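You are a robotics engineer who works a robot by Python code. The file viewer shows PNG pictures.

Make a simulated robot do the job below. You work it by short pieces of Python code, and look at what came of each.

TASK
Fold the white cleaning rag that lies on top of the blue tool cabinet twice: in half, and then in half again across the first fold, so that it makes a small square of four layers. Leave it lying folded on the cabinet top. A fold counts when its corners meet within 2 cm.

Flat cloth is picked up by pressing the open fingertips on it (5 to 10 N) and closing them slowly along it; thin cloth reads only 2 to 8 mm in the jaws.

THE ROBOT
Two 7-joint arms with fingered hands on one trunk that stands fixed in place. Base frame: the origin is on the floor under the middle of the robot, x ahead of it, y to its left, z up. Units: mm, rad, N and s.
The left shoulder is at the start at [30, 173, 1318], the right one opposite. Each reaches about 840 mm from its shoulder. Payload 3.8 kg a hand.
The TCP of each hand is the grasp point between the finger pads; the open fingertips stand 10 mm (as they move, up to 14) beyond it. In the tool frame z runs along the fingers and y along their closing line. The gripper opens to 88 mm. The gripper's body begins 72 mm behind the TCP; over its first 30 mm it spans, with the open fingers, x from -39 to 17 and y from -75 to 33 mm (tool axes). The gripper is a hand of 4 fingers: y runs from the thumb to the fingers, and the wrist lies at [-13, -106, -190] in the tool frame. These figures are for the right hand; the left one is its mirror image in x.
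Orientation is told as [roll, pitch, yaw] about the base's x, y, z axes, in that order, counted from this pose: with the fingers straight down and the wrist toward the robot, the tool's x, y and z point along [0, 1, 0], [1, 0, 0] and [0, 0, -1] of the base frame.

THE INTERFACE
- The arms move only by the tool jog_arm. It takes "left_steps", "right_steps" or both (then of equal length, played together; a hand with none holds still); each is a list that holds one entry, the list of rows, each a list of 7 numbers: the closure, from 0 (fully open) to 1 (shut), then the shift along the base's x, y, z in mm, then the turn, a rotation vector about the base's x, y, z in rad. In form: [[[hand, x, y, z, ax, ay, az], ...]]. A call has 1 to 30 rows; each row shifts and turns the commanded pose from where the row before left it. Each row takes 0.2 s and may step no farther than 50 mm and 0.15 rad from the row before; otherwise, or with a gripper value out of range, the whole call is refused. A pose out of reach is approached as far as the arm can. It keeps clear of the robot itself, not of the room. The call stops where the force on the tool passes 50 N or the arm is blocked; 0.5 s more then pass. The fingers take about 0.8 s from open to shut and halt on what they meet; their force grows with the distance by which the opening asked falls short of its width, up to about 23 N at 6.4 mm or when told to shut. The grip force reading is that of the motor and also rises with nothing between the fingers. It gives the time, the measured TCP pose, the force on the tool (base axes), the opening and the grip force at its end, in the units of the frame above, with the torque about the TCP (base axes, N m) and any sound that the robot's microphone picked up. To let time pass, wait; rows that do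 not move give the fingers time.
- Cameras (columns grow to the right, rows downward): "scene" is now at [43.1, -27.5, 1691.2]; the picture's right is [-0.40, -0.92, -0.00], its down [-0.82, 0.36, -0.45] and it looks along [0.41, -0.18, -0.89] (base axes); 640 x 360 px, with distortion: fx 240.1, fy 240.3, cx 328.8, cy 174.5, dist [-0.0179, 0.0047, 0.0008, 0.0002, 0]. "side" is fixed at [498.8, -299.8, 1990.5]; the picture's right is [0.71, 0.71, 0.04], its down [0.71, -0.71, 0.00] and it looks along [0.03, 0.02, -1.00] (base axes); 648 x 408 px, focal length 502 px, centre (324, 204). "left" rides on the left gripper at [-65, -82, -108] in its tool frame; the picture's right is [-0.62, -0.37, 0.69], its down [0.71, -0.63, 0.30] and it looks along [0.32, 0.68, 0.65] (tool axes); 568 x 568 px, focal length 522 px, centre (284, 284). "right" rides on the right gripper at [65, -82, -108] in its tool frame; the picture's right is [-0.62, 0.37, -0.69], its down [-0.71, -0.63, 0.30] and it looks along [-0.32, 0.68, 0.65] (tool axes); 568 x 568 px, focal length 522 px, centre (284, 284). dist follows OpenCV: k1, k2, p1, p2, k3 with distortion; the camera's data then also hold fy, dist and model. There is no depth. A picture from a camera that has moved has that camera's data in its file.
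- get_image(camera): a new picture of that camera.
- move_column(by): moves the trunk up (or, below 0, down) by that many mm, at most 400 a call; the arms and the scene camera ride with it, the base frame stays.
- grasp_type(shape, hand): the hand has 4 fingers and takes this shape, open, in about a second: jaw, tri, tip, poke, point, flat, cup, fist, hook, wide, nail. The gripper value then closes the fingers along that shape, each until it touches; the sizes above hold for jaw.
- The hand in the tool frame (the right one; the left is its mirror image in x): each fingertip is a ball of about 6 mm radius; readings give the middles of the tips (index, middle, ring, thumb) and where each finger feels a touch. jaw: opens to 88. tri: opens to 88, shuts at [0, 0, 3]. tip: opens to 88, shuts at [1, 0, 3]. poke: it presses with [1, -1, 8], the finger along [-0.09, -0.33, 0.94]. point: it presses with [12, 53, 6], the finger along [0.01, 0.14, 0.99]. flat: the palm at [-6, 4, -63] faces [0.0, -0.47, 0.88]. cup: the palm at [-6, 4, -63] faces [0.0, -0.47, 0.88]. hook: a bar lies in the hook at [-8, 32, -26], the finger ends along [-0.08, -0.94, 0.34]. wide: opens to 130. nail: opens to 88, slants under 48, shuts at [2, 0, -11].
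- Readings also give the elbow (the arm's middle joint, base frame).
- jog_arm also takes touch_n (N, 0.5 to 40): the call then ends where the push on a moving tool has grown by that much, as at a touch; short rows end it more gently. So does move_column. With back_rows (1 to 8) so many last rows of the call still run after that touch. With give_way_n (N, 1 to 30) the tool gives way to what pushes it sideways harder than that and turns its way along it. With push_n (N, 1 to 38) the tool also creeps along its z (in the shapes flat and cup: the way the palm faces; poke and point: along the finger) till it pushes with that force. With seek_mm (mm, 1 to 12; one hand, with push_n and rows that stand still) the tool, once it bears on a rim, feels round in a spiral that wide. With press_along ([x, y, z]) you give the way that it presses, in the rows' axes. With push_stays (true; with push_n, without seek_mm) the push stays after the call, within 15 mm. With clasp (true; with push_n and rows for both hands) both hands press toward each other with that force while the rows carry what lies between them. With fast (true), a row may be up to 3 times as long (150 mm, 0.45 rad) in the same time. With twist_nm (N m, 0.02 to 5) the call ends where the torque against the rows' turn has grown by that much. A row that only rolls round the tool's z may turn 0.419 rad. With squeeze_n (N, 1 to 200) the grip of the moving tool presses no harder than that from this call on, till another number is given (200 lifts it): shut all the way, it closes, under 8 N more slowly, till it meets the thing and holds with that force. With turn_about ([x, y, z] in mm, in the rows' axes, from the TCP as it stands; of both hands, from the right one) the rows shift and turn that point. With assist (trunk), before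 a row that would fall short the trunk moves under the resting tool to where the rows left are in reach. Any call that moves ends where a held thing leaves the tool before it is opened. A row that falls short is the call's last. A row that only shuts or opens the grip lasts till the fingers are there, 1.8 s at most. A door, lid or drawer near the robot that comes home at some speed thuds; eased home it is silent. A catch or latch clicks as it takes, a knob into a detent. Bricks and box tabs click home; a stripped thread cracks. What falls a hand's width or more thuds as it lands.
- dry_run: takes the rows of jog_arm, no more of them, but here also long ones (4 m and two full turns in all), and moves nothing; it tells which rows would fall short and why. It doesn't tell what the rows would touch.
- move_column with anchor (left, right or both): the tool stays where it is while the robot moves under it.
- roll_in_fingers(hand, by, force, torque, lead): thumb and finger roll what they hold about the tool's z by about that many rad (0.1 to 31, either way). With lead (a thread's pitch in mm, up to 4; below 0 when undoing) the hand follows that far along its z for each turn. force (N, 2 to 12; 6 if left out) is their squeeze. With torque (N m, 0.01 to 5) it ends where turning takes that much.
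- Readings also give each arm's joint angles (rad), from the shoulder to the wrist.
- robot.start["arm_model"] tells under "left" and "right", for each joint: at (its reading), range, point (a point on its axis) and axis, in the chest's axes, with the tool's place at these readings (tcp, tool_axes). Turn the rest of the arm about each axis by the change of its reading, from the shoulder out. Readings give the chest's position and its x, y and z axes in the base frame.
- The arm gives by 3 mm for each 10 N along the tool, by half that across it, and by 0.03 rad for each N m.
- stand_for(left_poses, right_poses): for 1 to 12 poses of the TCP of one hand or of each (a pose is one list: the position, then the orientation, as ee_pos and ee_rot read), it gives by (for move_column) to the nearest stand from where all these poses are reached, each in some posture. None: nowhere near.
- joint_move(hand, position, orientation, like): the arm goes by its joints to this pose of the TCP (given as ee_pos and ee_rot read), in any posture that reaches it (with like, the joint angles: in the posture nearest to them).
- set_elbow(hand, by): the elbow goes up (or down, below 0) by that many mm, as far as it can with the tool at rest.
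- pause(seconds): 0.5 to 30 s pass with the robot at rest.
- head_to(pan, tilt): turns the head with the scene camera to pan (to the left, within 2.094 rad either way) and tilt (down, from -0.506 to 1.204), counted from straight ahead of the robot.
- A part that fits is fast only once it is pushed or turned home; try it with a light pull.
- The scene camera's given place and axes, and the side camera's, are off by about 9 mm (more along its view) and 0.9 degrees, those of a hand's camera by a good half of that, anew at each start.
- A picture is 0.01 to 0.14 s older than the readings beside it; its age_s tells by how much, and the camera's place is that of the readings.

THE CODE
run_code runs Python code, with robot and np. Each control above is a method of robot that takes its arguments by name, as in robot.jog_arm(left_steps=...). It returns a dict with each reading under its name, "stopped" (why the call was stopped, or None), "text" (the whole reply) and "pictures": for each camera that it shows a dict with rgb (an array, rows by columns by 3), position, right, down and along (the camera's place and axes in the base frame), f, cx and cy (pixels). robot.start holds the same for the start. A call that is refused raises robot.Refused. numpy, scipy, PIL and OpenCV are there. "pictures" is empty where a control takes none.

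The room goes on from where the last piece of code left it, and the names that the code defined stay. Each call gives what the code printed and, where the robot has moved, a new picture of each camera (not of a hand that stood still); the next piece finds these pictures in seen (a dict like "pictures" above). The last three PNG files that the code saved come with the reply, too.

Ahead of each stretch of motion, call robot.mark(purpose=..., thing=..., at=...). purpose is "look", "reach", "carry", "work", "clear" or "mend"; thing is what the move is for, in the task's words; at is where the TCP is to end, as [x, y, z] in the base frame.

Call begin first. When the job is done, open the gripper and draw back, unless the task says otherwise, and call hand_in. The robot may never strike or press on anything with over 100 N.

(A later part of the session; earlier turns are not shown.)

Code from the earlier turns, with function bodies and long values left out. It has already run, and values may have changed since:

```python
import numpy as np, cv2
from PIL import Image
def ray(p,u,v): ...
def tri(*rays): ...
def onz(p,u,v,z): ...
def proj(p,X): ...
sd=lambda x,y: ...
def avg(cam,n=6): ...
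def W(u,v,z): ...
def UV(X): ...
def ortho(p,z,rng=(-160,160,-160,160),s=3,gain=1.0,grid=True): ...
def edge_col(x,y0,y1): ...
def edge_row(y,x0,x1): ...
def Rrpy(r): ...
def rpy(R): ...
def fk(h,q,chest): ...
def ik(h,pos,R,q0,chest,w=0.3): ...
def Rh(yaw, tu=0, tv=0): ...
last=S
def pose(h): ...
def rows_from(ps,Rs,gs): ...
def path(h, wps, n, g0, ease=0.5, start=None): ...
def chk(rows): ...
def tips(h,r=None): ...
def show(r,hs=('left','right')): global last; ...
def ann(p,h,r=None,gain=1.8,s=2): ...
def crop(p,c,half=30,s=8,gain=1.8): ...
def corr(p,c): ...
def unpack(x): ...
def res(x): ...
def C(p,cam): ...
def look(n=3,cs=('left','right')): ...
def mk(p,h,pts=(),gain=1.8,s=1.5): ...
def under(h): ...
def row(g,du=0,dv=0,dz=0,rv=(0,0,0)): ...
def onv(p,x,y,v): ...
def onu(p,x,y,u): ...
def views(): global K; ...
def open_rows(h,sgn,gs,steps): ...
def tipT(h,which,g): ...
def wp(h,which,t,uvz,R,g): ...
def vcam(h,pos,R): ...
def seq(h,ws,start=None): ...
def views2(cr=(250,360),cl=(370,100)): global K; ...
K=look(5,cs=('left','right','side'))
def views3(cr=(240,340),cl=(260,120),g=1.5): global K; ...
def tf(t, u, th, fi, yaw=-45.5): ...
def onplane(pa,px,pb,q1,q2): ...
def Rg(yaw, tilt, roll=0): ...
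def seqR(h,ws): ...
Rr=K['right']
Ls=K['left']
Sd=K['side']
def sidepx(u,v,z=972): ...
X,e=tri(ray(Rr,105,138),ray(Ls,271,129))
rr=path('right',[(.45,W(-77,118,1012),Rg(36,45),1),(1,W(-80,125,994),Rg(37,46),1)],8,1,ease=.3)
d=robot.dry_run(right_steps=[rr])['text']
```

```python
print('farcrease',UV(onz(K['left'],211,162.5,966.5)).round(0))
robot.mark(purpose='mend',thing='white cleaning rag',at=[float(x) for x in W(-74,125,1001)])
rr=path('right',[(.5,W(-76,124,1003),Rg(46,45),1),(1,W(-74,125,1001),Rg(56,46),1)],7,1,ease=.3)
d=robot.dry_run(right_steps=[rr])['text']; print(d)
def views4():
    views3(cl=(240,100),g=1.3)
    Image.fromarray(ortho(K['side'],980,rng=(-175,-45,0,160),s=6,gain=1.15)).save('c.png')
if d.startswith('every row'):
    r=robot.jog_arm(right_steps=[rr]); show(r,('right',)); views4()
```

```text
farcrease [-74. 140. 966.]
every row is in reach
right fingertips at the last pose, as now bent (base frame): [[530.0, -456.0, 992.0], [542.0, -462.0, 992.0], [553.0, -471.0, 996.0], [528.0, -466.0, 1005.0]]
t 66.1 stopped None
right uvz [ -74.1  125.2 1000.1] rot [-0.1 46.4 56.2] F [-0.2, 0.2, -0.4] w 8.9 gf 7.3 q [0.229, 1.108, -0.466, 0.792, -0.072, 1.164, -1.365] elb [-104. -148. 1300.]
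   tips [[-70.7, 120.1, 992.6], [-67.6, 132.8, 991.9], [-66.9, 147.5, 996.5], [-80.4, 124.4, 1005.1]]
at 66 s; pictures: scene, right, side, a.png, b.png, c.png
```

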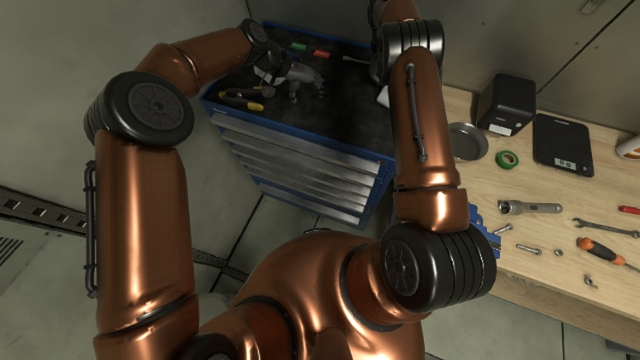

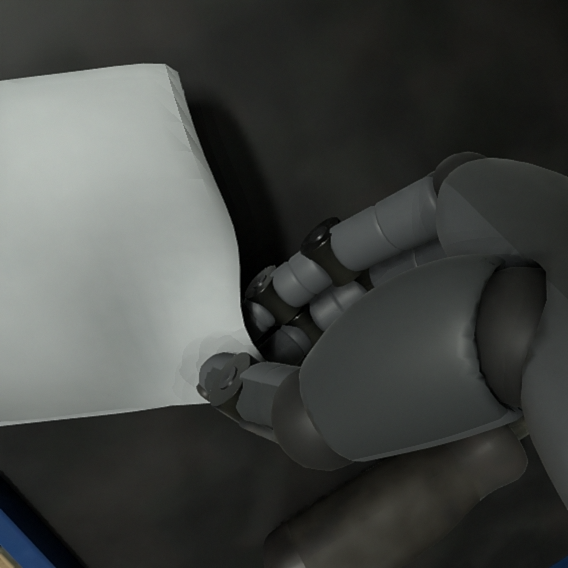

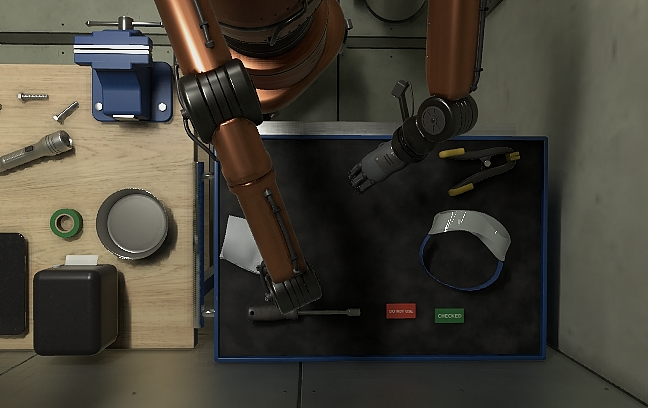

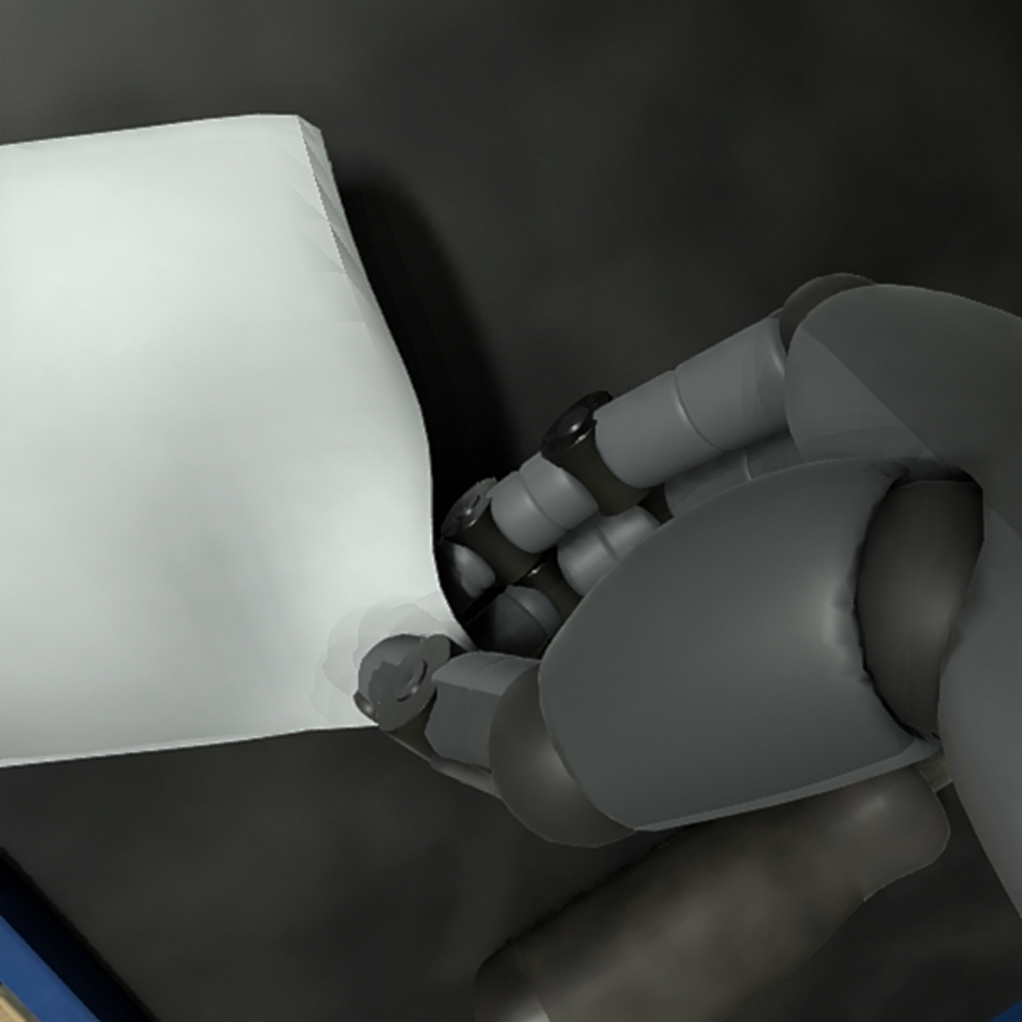

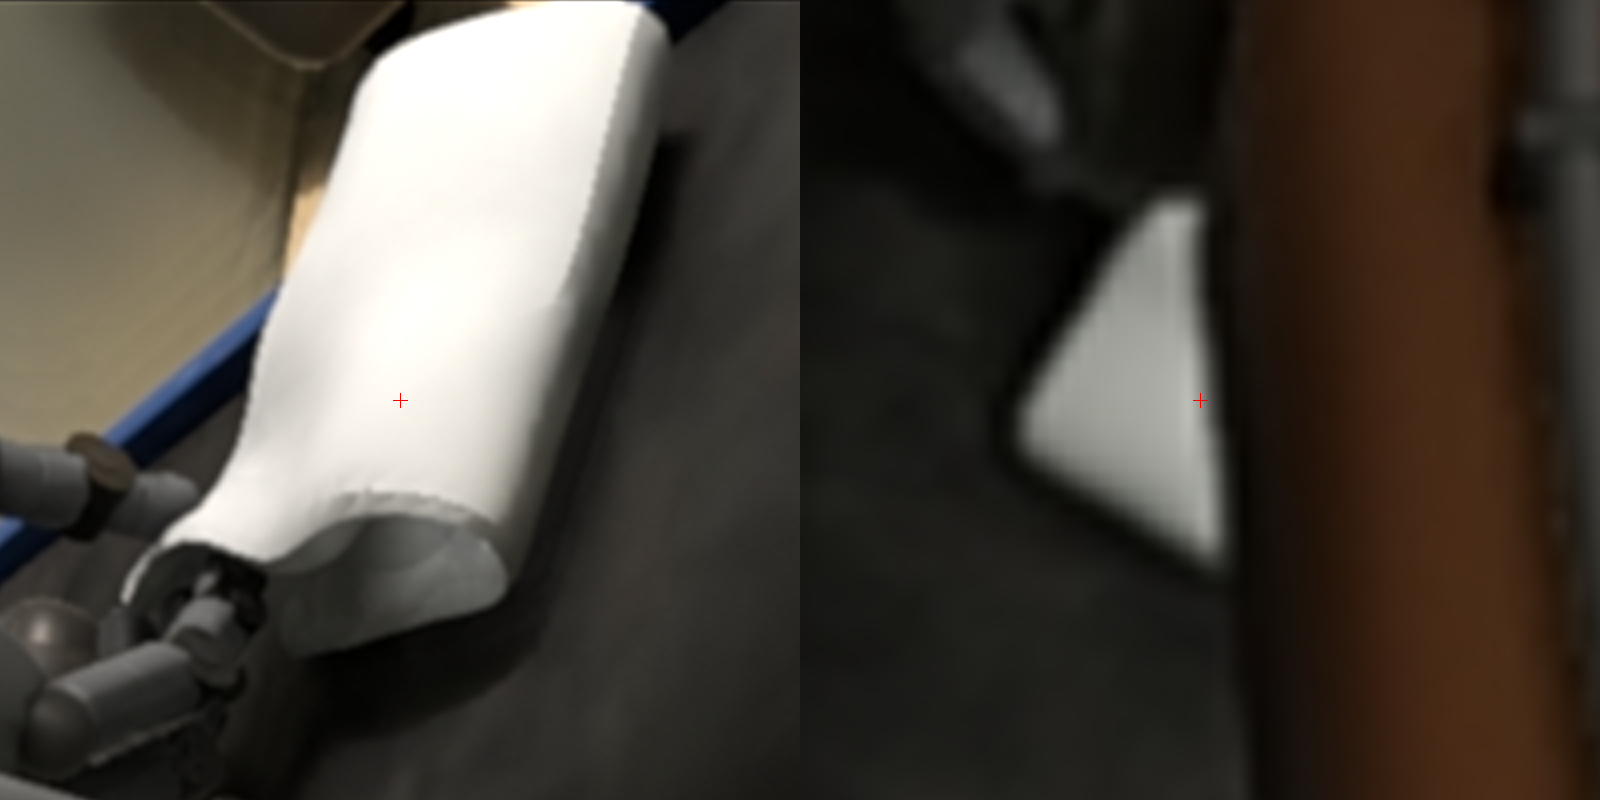

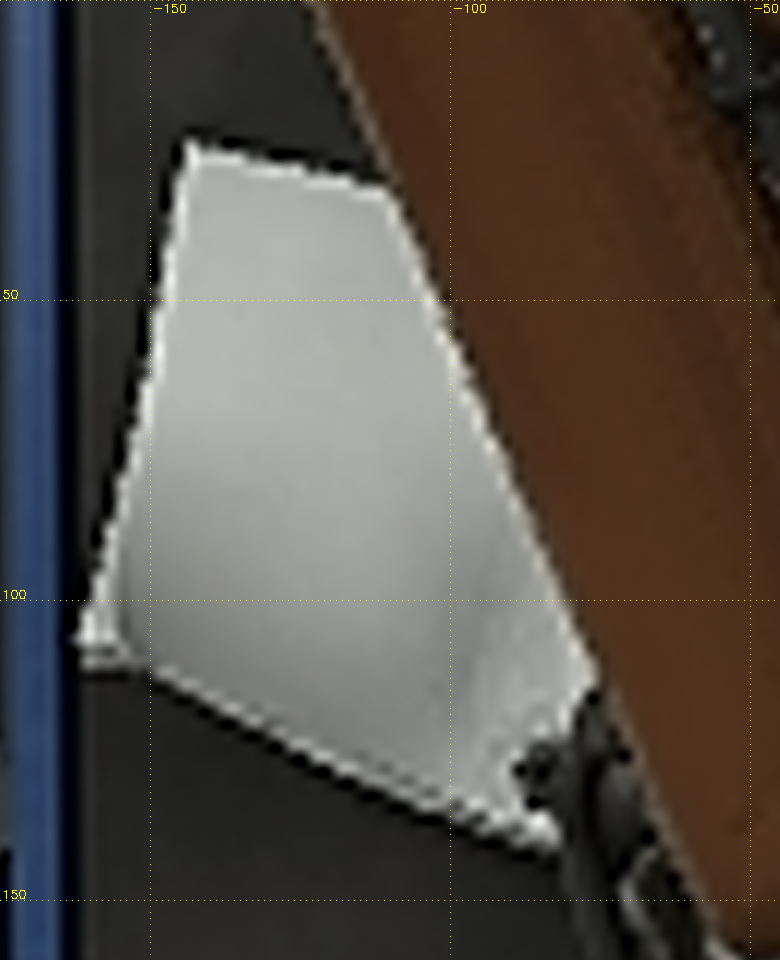

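```python
robot.mark(purpose='clear',thing='white cleaning rag',at=[float(x) for x in W(-50,122,1008)])
rr=path('right',[(1,W(-77,125.5,992.5),Rg(57,46),1)],3,1,ease=.3)
st=(W(-77,125.5,992.5),Rg(57,46))
r2=path('right',[wp('right','index',.35,(-69,120,984),Rg(57,43),.82),wp('right','index',1,(-40,115,985),Rg(57,33),.6)],6,1,ease=0,start=st)
for x,gg in zip(r2,[.88,.82,.76,.70,.65,.6]): x[0]=gg
rr+=r2; print(np.round(rr,2))
d=robot.dry_run(right_steps=[rr])['text']; print(d)
if d.startswith('every row'):
    r=robot.jog_arm(right_steps=[rr]); show(r,('right',)); views4()
```

```text
[[ 1.   -0.56 -0.71 -2.34  0.   -0.    0.  ]
 [ 1.   -0.69 -0.88 -2.91  0.   -0.    0.  ]
 [ 1.   -0.56 -0.71 -2.34  0.   -0.    0.  ]
 [ 0.88  0.49  0.06  1.73  0.02 -0.01  0.  ]
 [ 0.82  1.07  0.15  1.6   0.02 -0.01 -0.  ]
 [ 0.76  1.62  1.2   1.46  0.04 -0.02 -0.  ]
 [ 0.7   2.59  3.37  1.38  0.04 -0.02  0.  ]
 [ 0.65  3.42  5.05  1.28  0.04 -0.02  0.  ]
 [ 0.6   4.11  6.21  1.16  0.04 -0.02  0.  ]]
every row is in reach
right fingertips at the last pose, as now bent (base frame): [[542.0, -440.0, 994.0], [555.0, -447.0, 995.0], [565.0, -456.0, 998.0], [538.0, -452.0, 1005.0]]
t 68.4 stopped None
right uvz [ -57.6  122.5 1000.8] rot [ 0.  33.1 57.1] F [-0.2, 0.6, 0.2] w 35.6 gf 0.1 q [0.314, 1.038, -0.332, 0.838, 0.045, 1.122, -1.484] elb [-133. -141. 1310.]
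   tips [[-42.0, 114.5, 985.5], [-37.4, 128.2, 984.9], [-33.4, 140.3, 987.5], [-78.0, 126.7, 1012.2]]
at 68 s; pictures: scene, right, side, a.png, b.png, c.png
```

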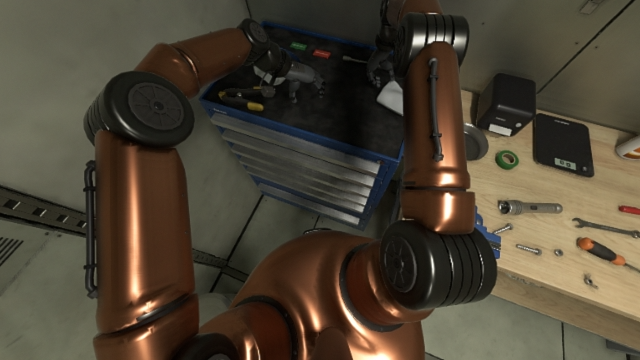

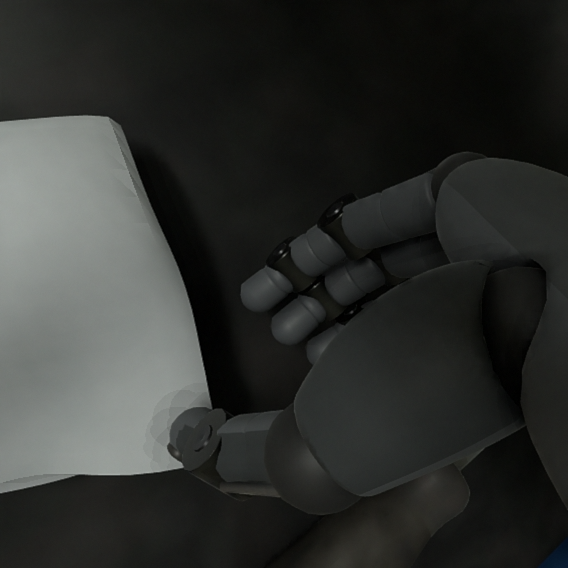

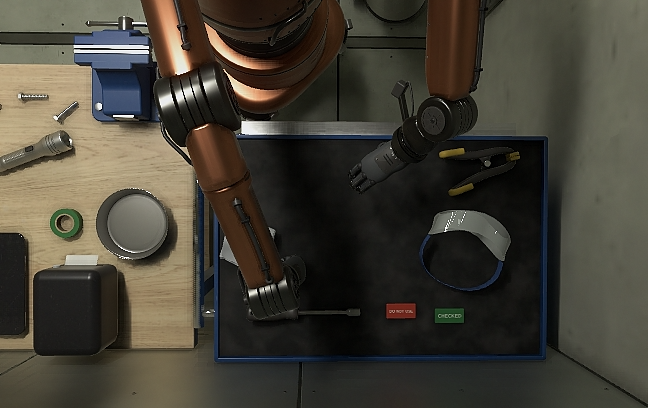

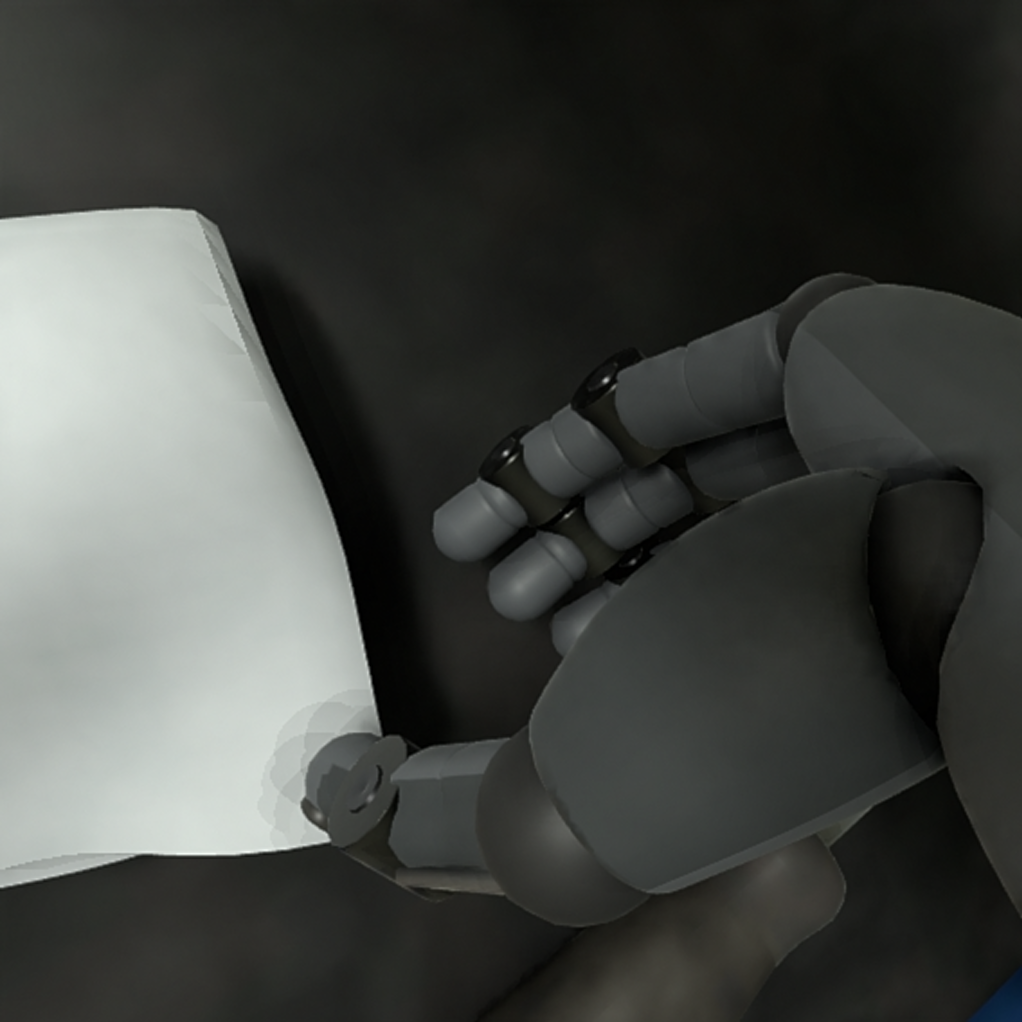

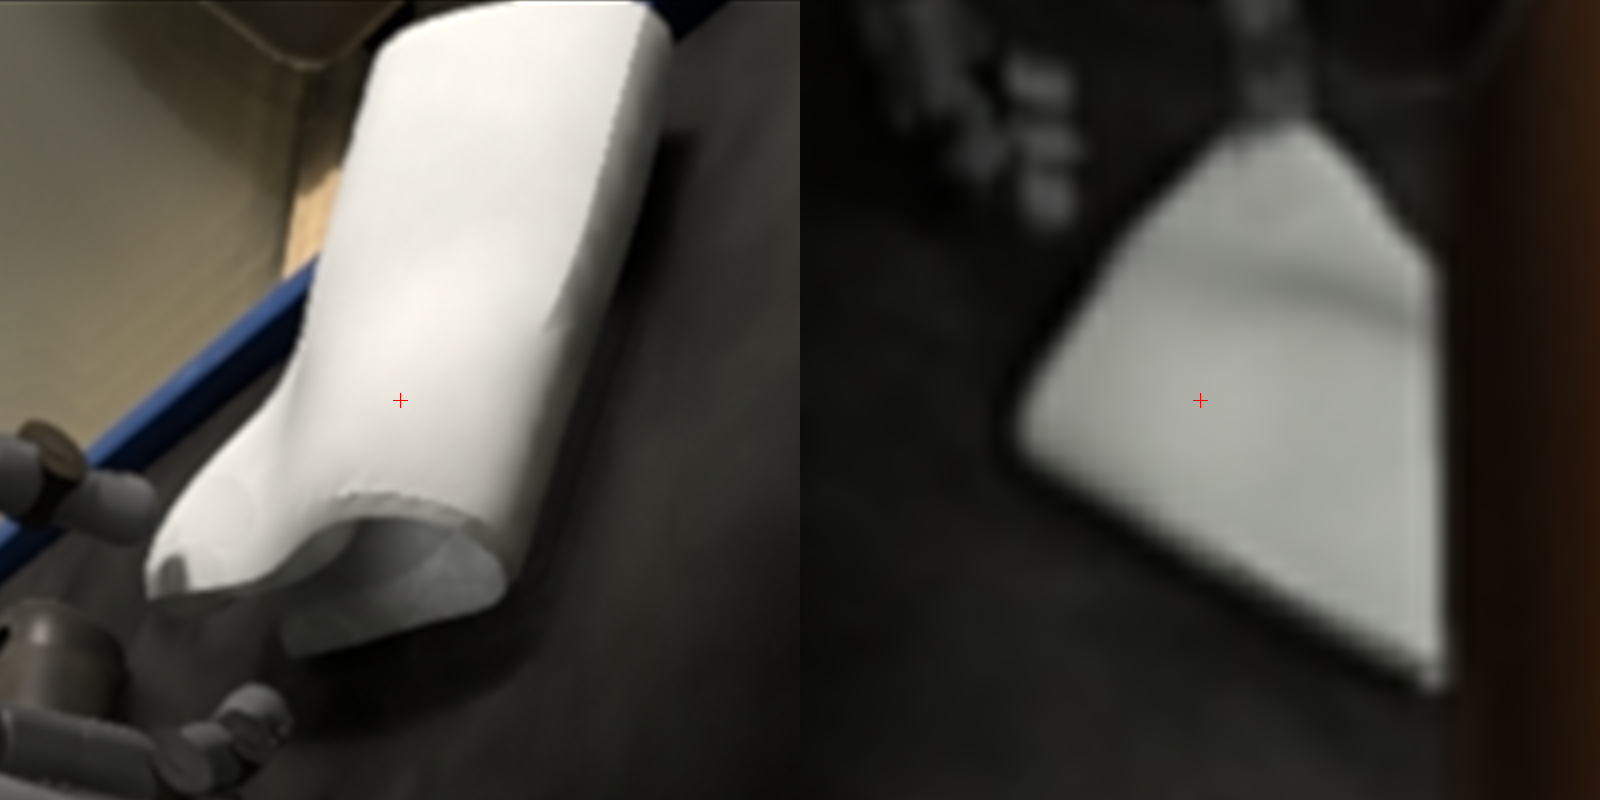

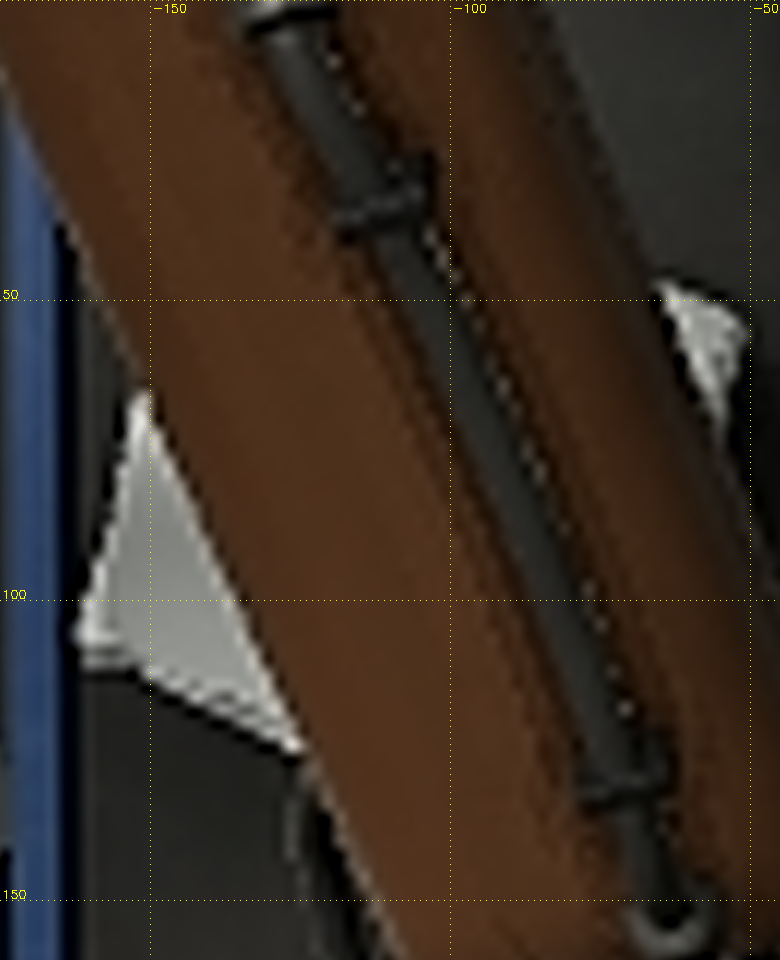

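```python
import inspect
views4()
print(pose('right'),tips('right'))
```

```text
(array([ 542.9, -447.4, 1000.8]), array([[-0.83984629,  0.45494264, -0.29611721],
       [ 0.54282428,  0.70387766, -0.4581463 ],
       [ 0.        , -0.54551209, -0.83810296]])) [[ 548.25238868 -430.64469986  985.45425621]
 [ 561.23802468 -437.081519    984.86212684]
 [ 572.62632972 -442.85792642  987.45627904]
 [ 531.46237355 -464.72761128 1012.16549992]]
at 68 s; pictures: a.png, b.png, c.png
```

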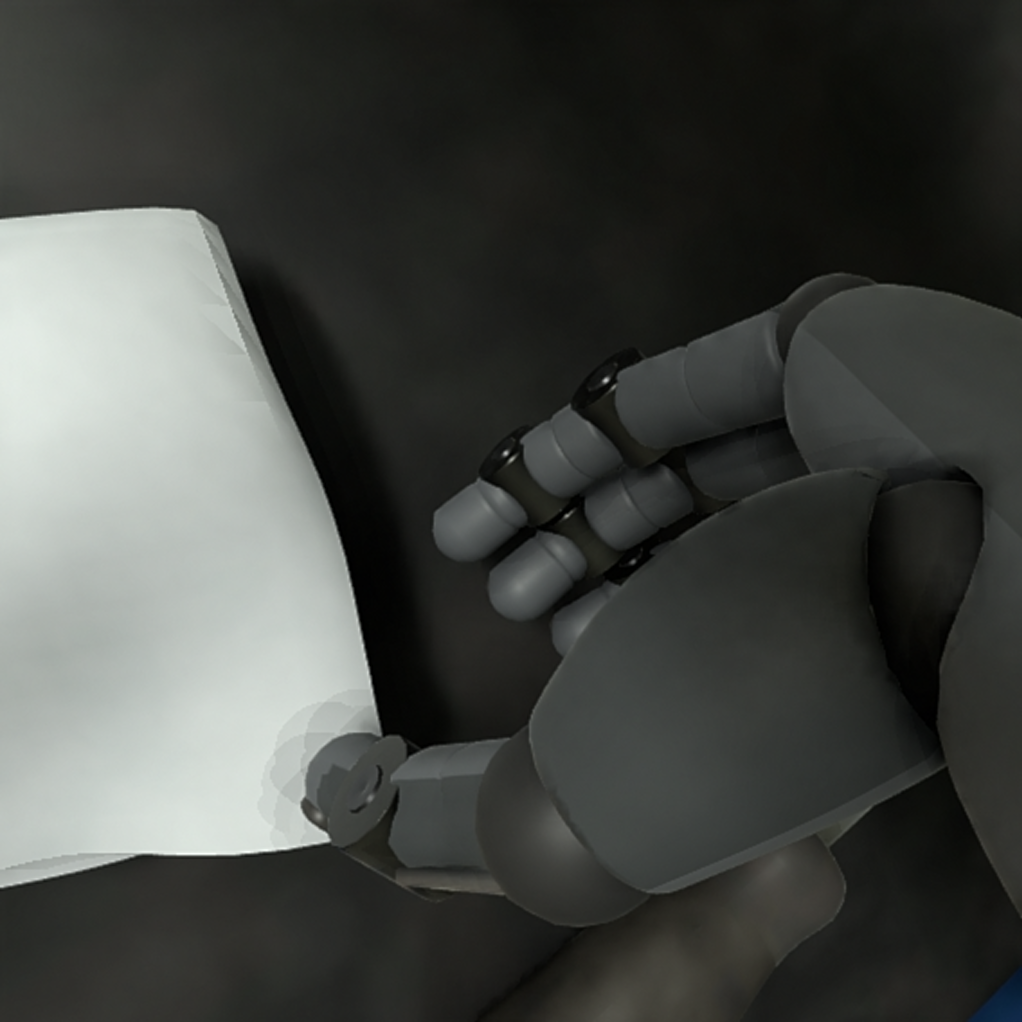

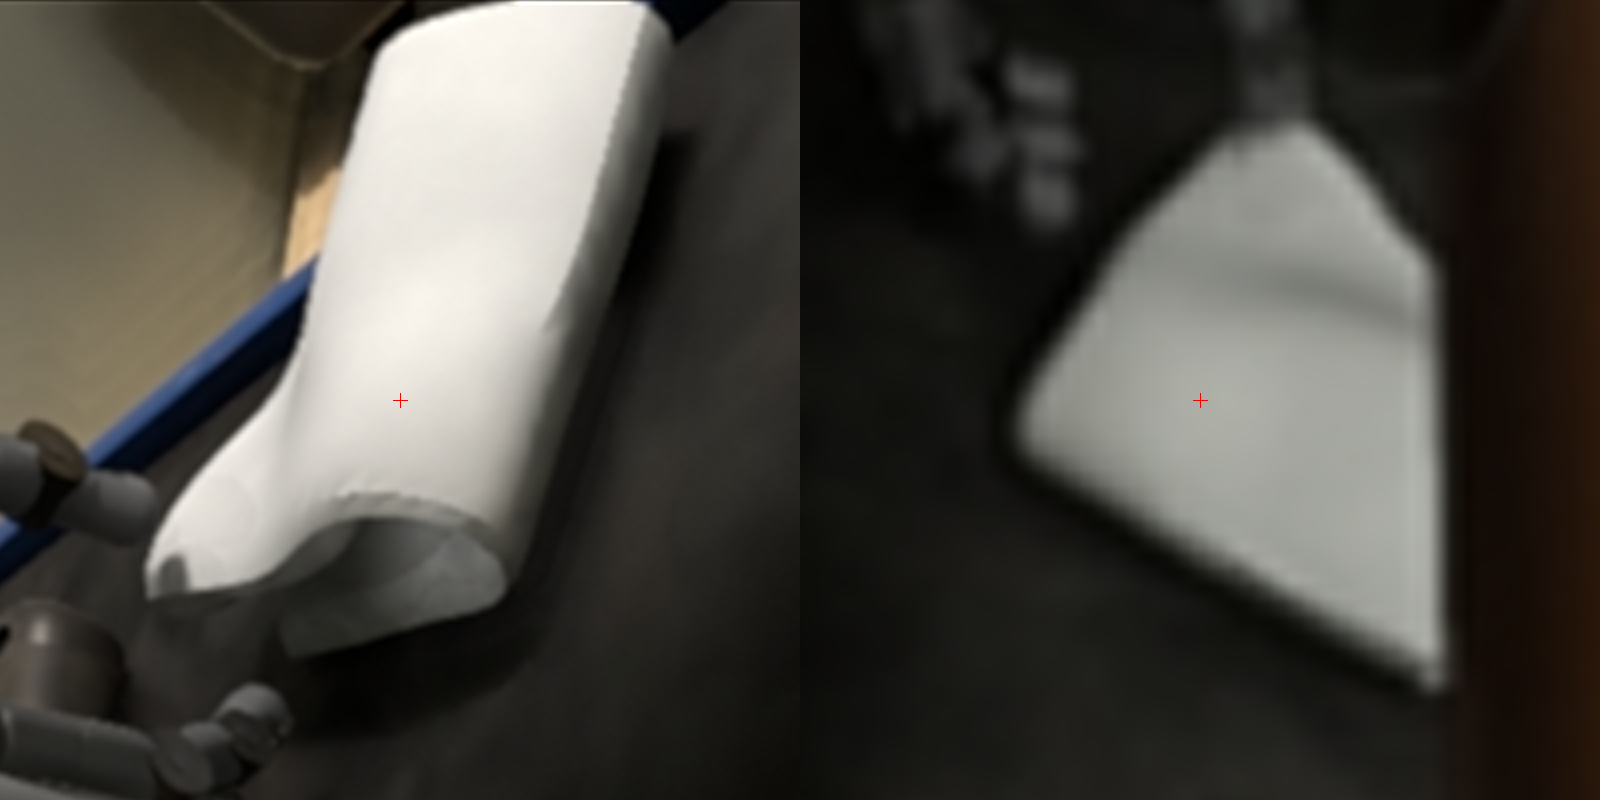

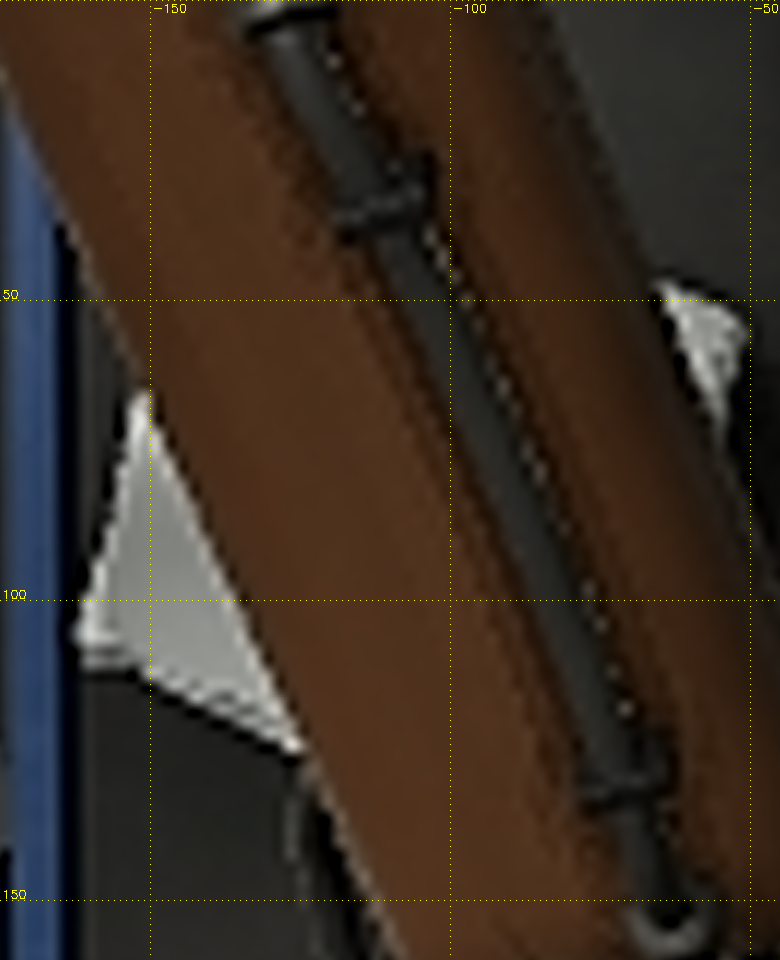

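```python
K=look(8,cs=('left','right','side')); K['scene']=avg('scene',8)
L,Rr,S=K['left'],K['right'],K['scene']
for h,p in K.items(): print(h,UV(p['position']).round(1))
for z in (970,980,990,995,1000,1005):
    print(z,UV(onz(L,177.2,149.6,z)).round(1),UV(onz(Rr,214,464,z)).round(1),UV(onz(S,394.8,80.8,z)).round(1))
X,e=tri(ray(L,177.2,149.6),ray(Rr,214,464)); print(UV(X),e)
print('lower',UV(onz(L,213,164.5,967)))
print('thumb in L',proj(L,tips('right')[3]),'in R',proj(Rr,tips('right')[3]),'S',proj(S,tips('right')[3]))
print('index in L',proj(L,tips('right')[0]),'in R',proj(Rr,tips('right')[0]),'S',proj(S,tips('right')[0]))
Image.fromarray(crop(L,(220,135),60,9,1.6)).save('a.png')
Image.fromarray(crop(Rr,(190,440),70,8,1.6)).save('b.png')
Image.fromarray(mk(L,None,gain=1.3,s=1.8)).save('c.png')
```

```text
left [ 160.6 -179.4 1155.8]
right [ -74.8   72.  1131.6]
side [  13.3  -10.2 1988.6]
scene [-113.8 -527.6 1590.5]
970 [-110.2  196.1  970. ] [-77.9 159.4 970. ] [-81.6 201.1 970. ]
980 [-95.6 175.9 980. ] [-77.7 154.  980. ] [-82.1 189.3 980. ]
990 [-81.1 155.7 990. ] [-77.5 148.6 990. ] [-82.7 177.6 990. ]
995 [-73.8 145.6 995. ] [-77.4 145.9 995. ] [-82.9 171.7 995. ]
1000 [ -66.5  135.5 1000. ] [ -77.3  143.2 1000. ] [ -83.2  165.8 1000. ]
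1005 [ -59.2  125.3 1005. ] [ -77.2  140.5 1005. ] [ -83.4  160.  1005. ]
[-76.72108576 147.85602795 993.1       ] [1.1, 1.1]
lower [-70.04459147 135.55895421 967.        ]
thumb in L [171.75614363 124.61945781] in R [190.26423294 435.27667663] S [391.22134911  85.29067336]
index in L [204.28223736 175.73537718] in R [253.78139915 297.90005533] S [378.30886491  90.91488025]
at 68 s; pictures: a.png, b.png, c.png
```

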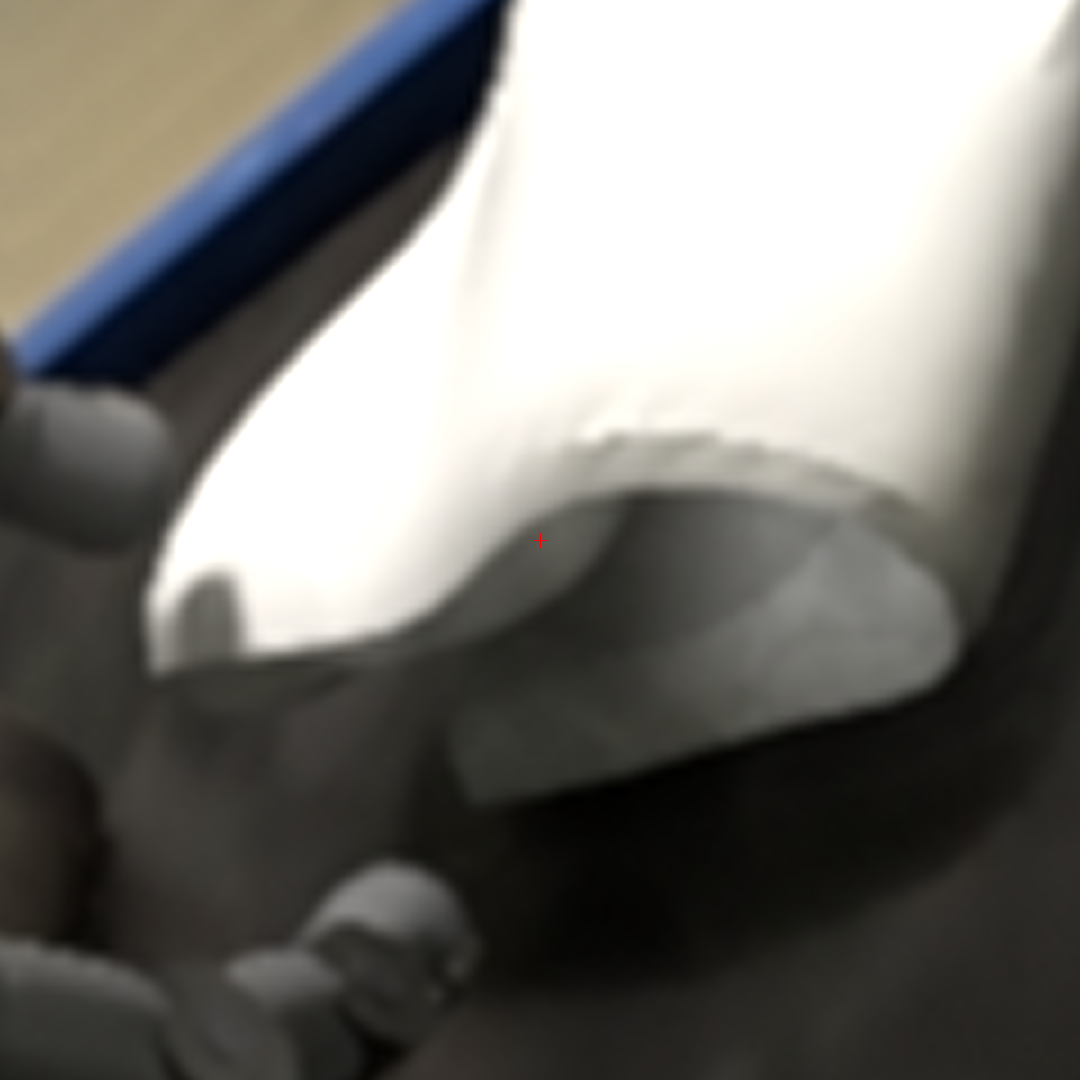

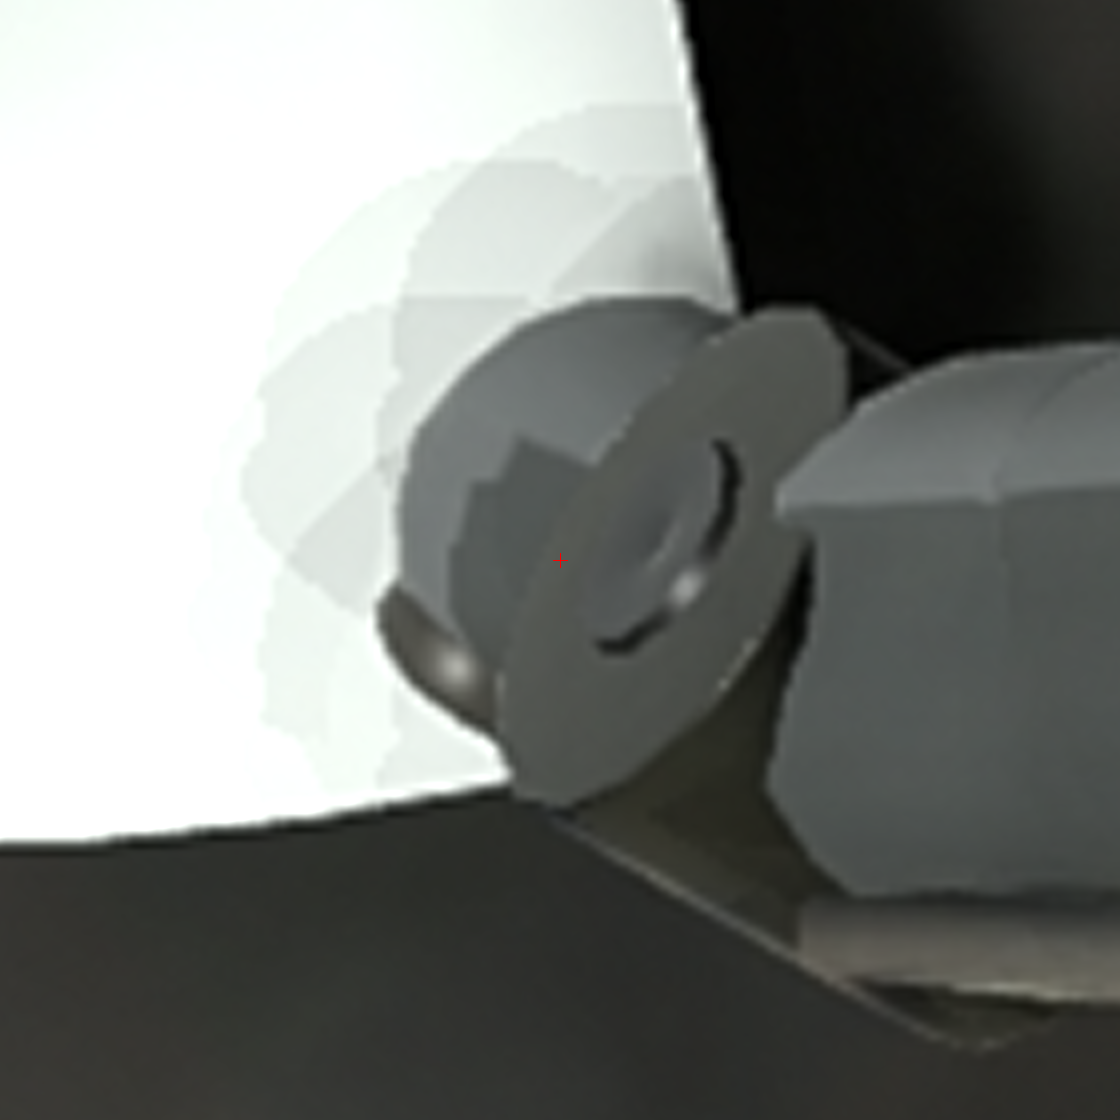

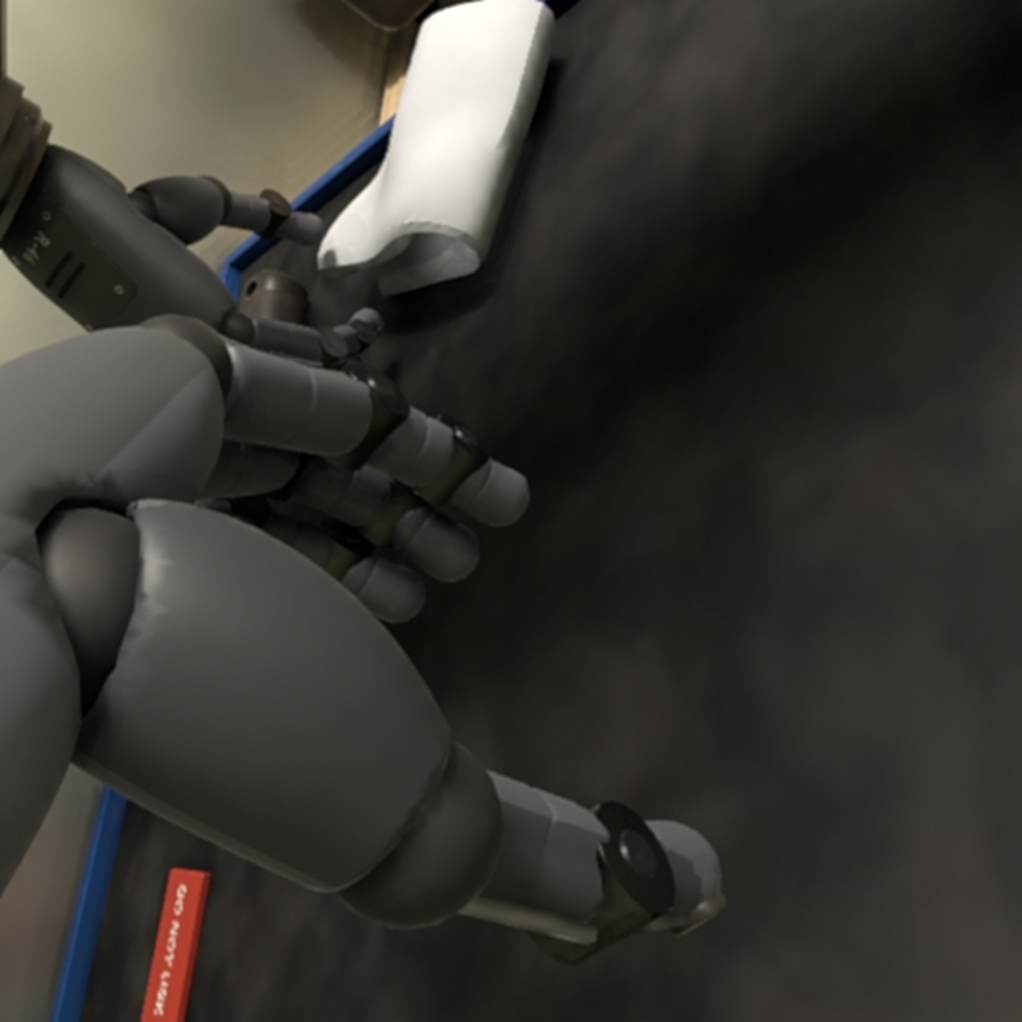

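```python
Rpx=np.array([(200,210),(222,240),(240,280),(270,360),(300,430),(330,500),(348,570),(362,650),(378,730),(390,830)])/1.8
from scipy.interpolate import interp1d
ts=np.linspace(0,len(Rpx)-1,200); RP=interp1d(np.arange(len(Rpx)),Rpx,axis=0)(ts)
Lpx=np.array([(157,672),(250,655),(340,643),(420,620),(480,565),(540,512),(620,490),(720,492),(830,510),(920,560),(955,630),(930,685)])/9+np.array([160,75])
for p in Lpx:
    best=min((sum(tri(ray(L,*p),ray(Rr,*q))[1]),i) for i,q in enumerate(RP))
    X,e=tri(ray(L,*p),ray(Rr,*RP[best[1]])); print(p.round(1),UV(X).round(1),e)
Image.fromarray(crop(L,(228,135),45,12,2.6)).save('a.png')
Image.fromarray(crop(S,(392,95),30,16,1.3)).save('b.png')
im=np.asarray(Rr['rgb'],np.float32); g=im.mean(2); g=np.clip((g-100)*4,0,255).astype(np.uint8)
Image.fromarray(cv2.resize(g,None,fx=1.8,fy=1.8)).save('c.png')
```

```text
[177.4 149.7] [-75.9 147.1 993.5] [0.8, 0.8]
[187.8 147.8] [-69.7 131.4 993.6] [0.0, 0.0]
[197.8 146.4] [-64.6 117.2 993.2] [0.0, 0.0]
[206.7 143.9] [-59.8 103.  994.2] [0.0, 0.0]
[213.3 137.8] [-57.4  90.5 996.9] [0.0, 0.0]
[220.  131.9] [-56.2  80.  998.7] [0.0, 0.0]
[228.9 129.4] [-54.7  71.3 997.4] [0.0, 0.0]
[240.  129.7] [-52.6  63.5 993.8] [0.0, 0.0]
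[252.2 131.7] [-51.1  57.3 988.2] [0.0, 0.0]
[262.2 137.2] [-50.1  55.6 980.8] [0.0, 0.0]
[266.1 145. ] [-49.1  59.  974.2] [0.0, 0.0]
[263.3 151.1] [-49.6  66.5 970.4] [0.0, 0.0]
at 68 s; pictures: a.png, b.png, c.png
```

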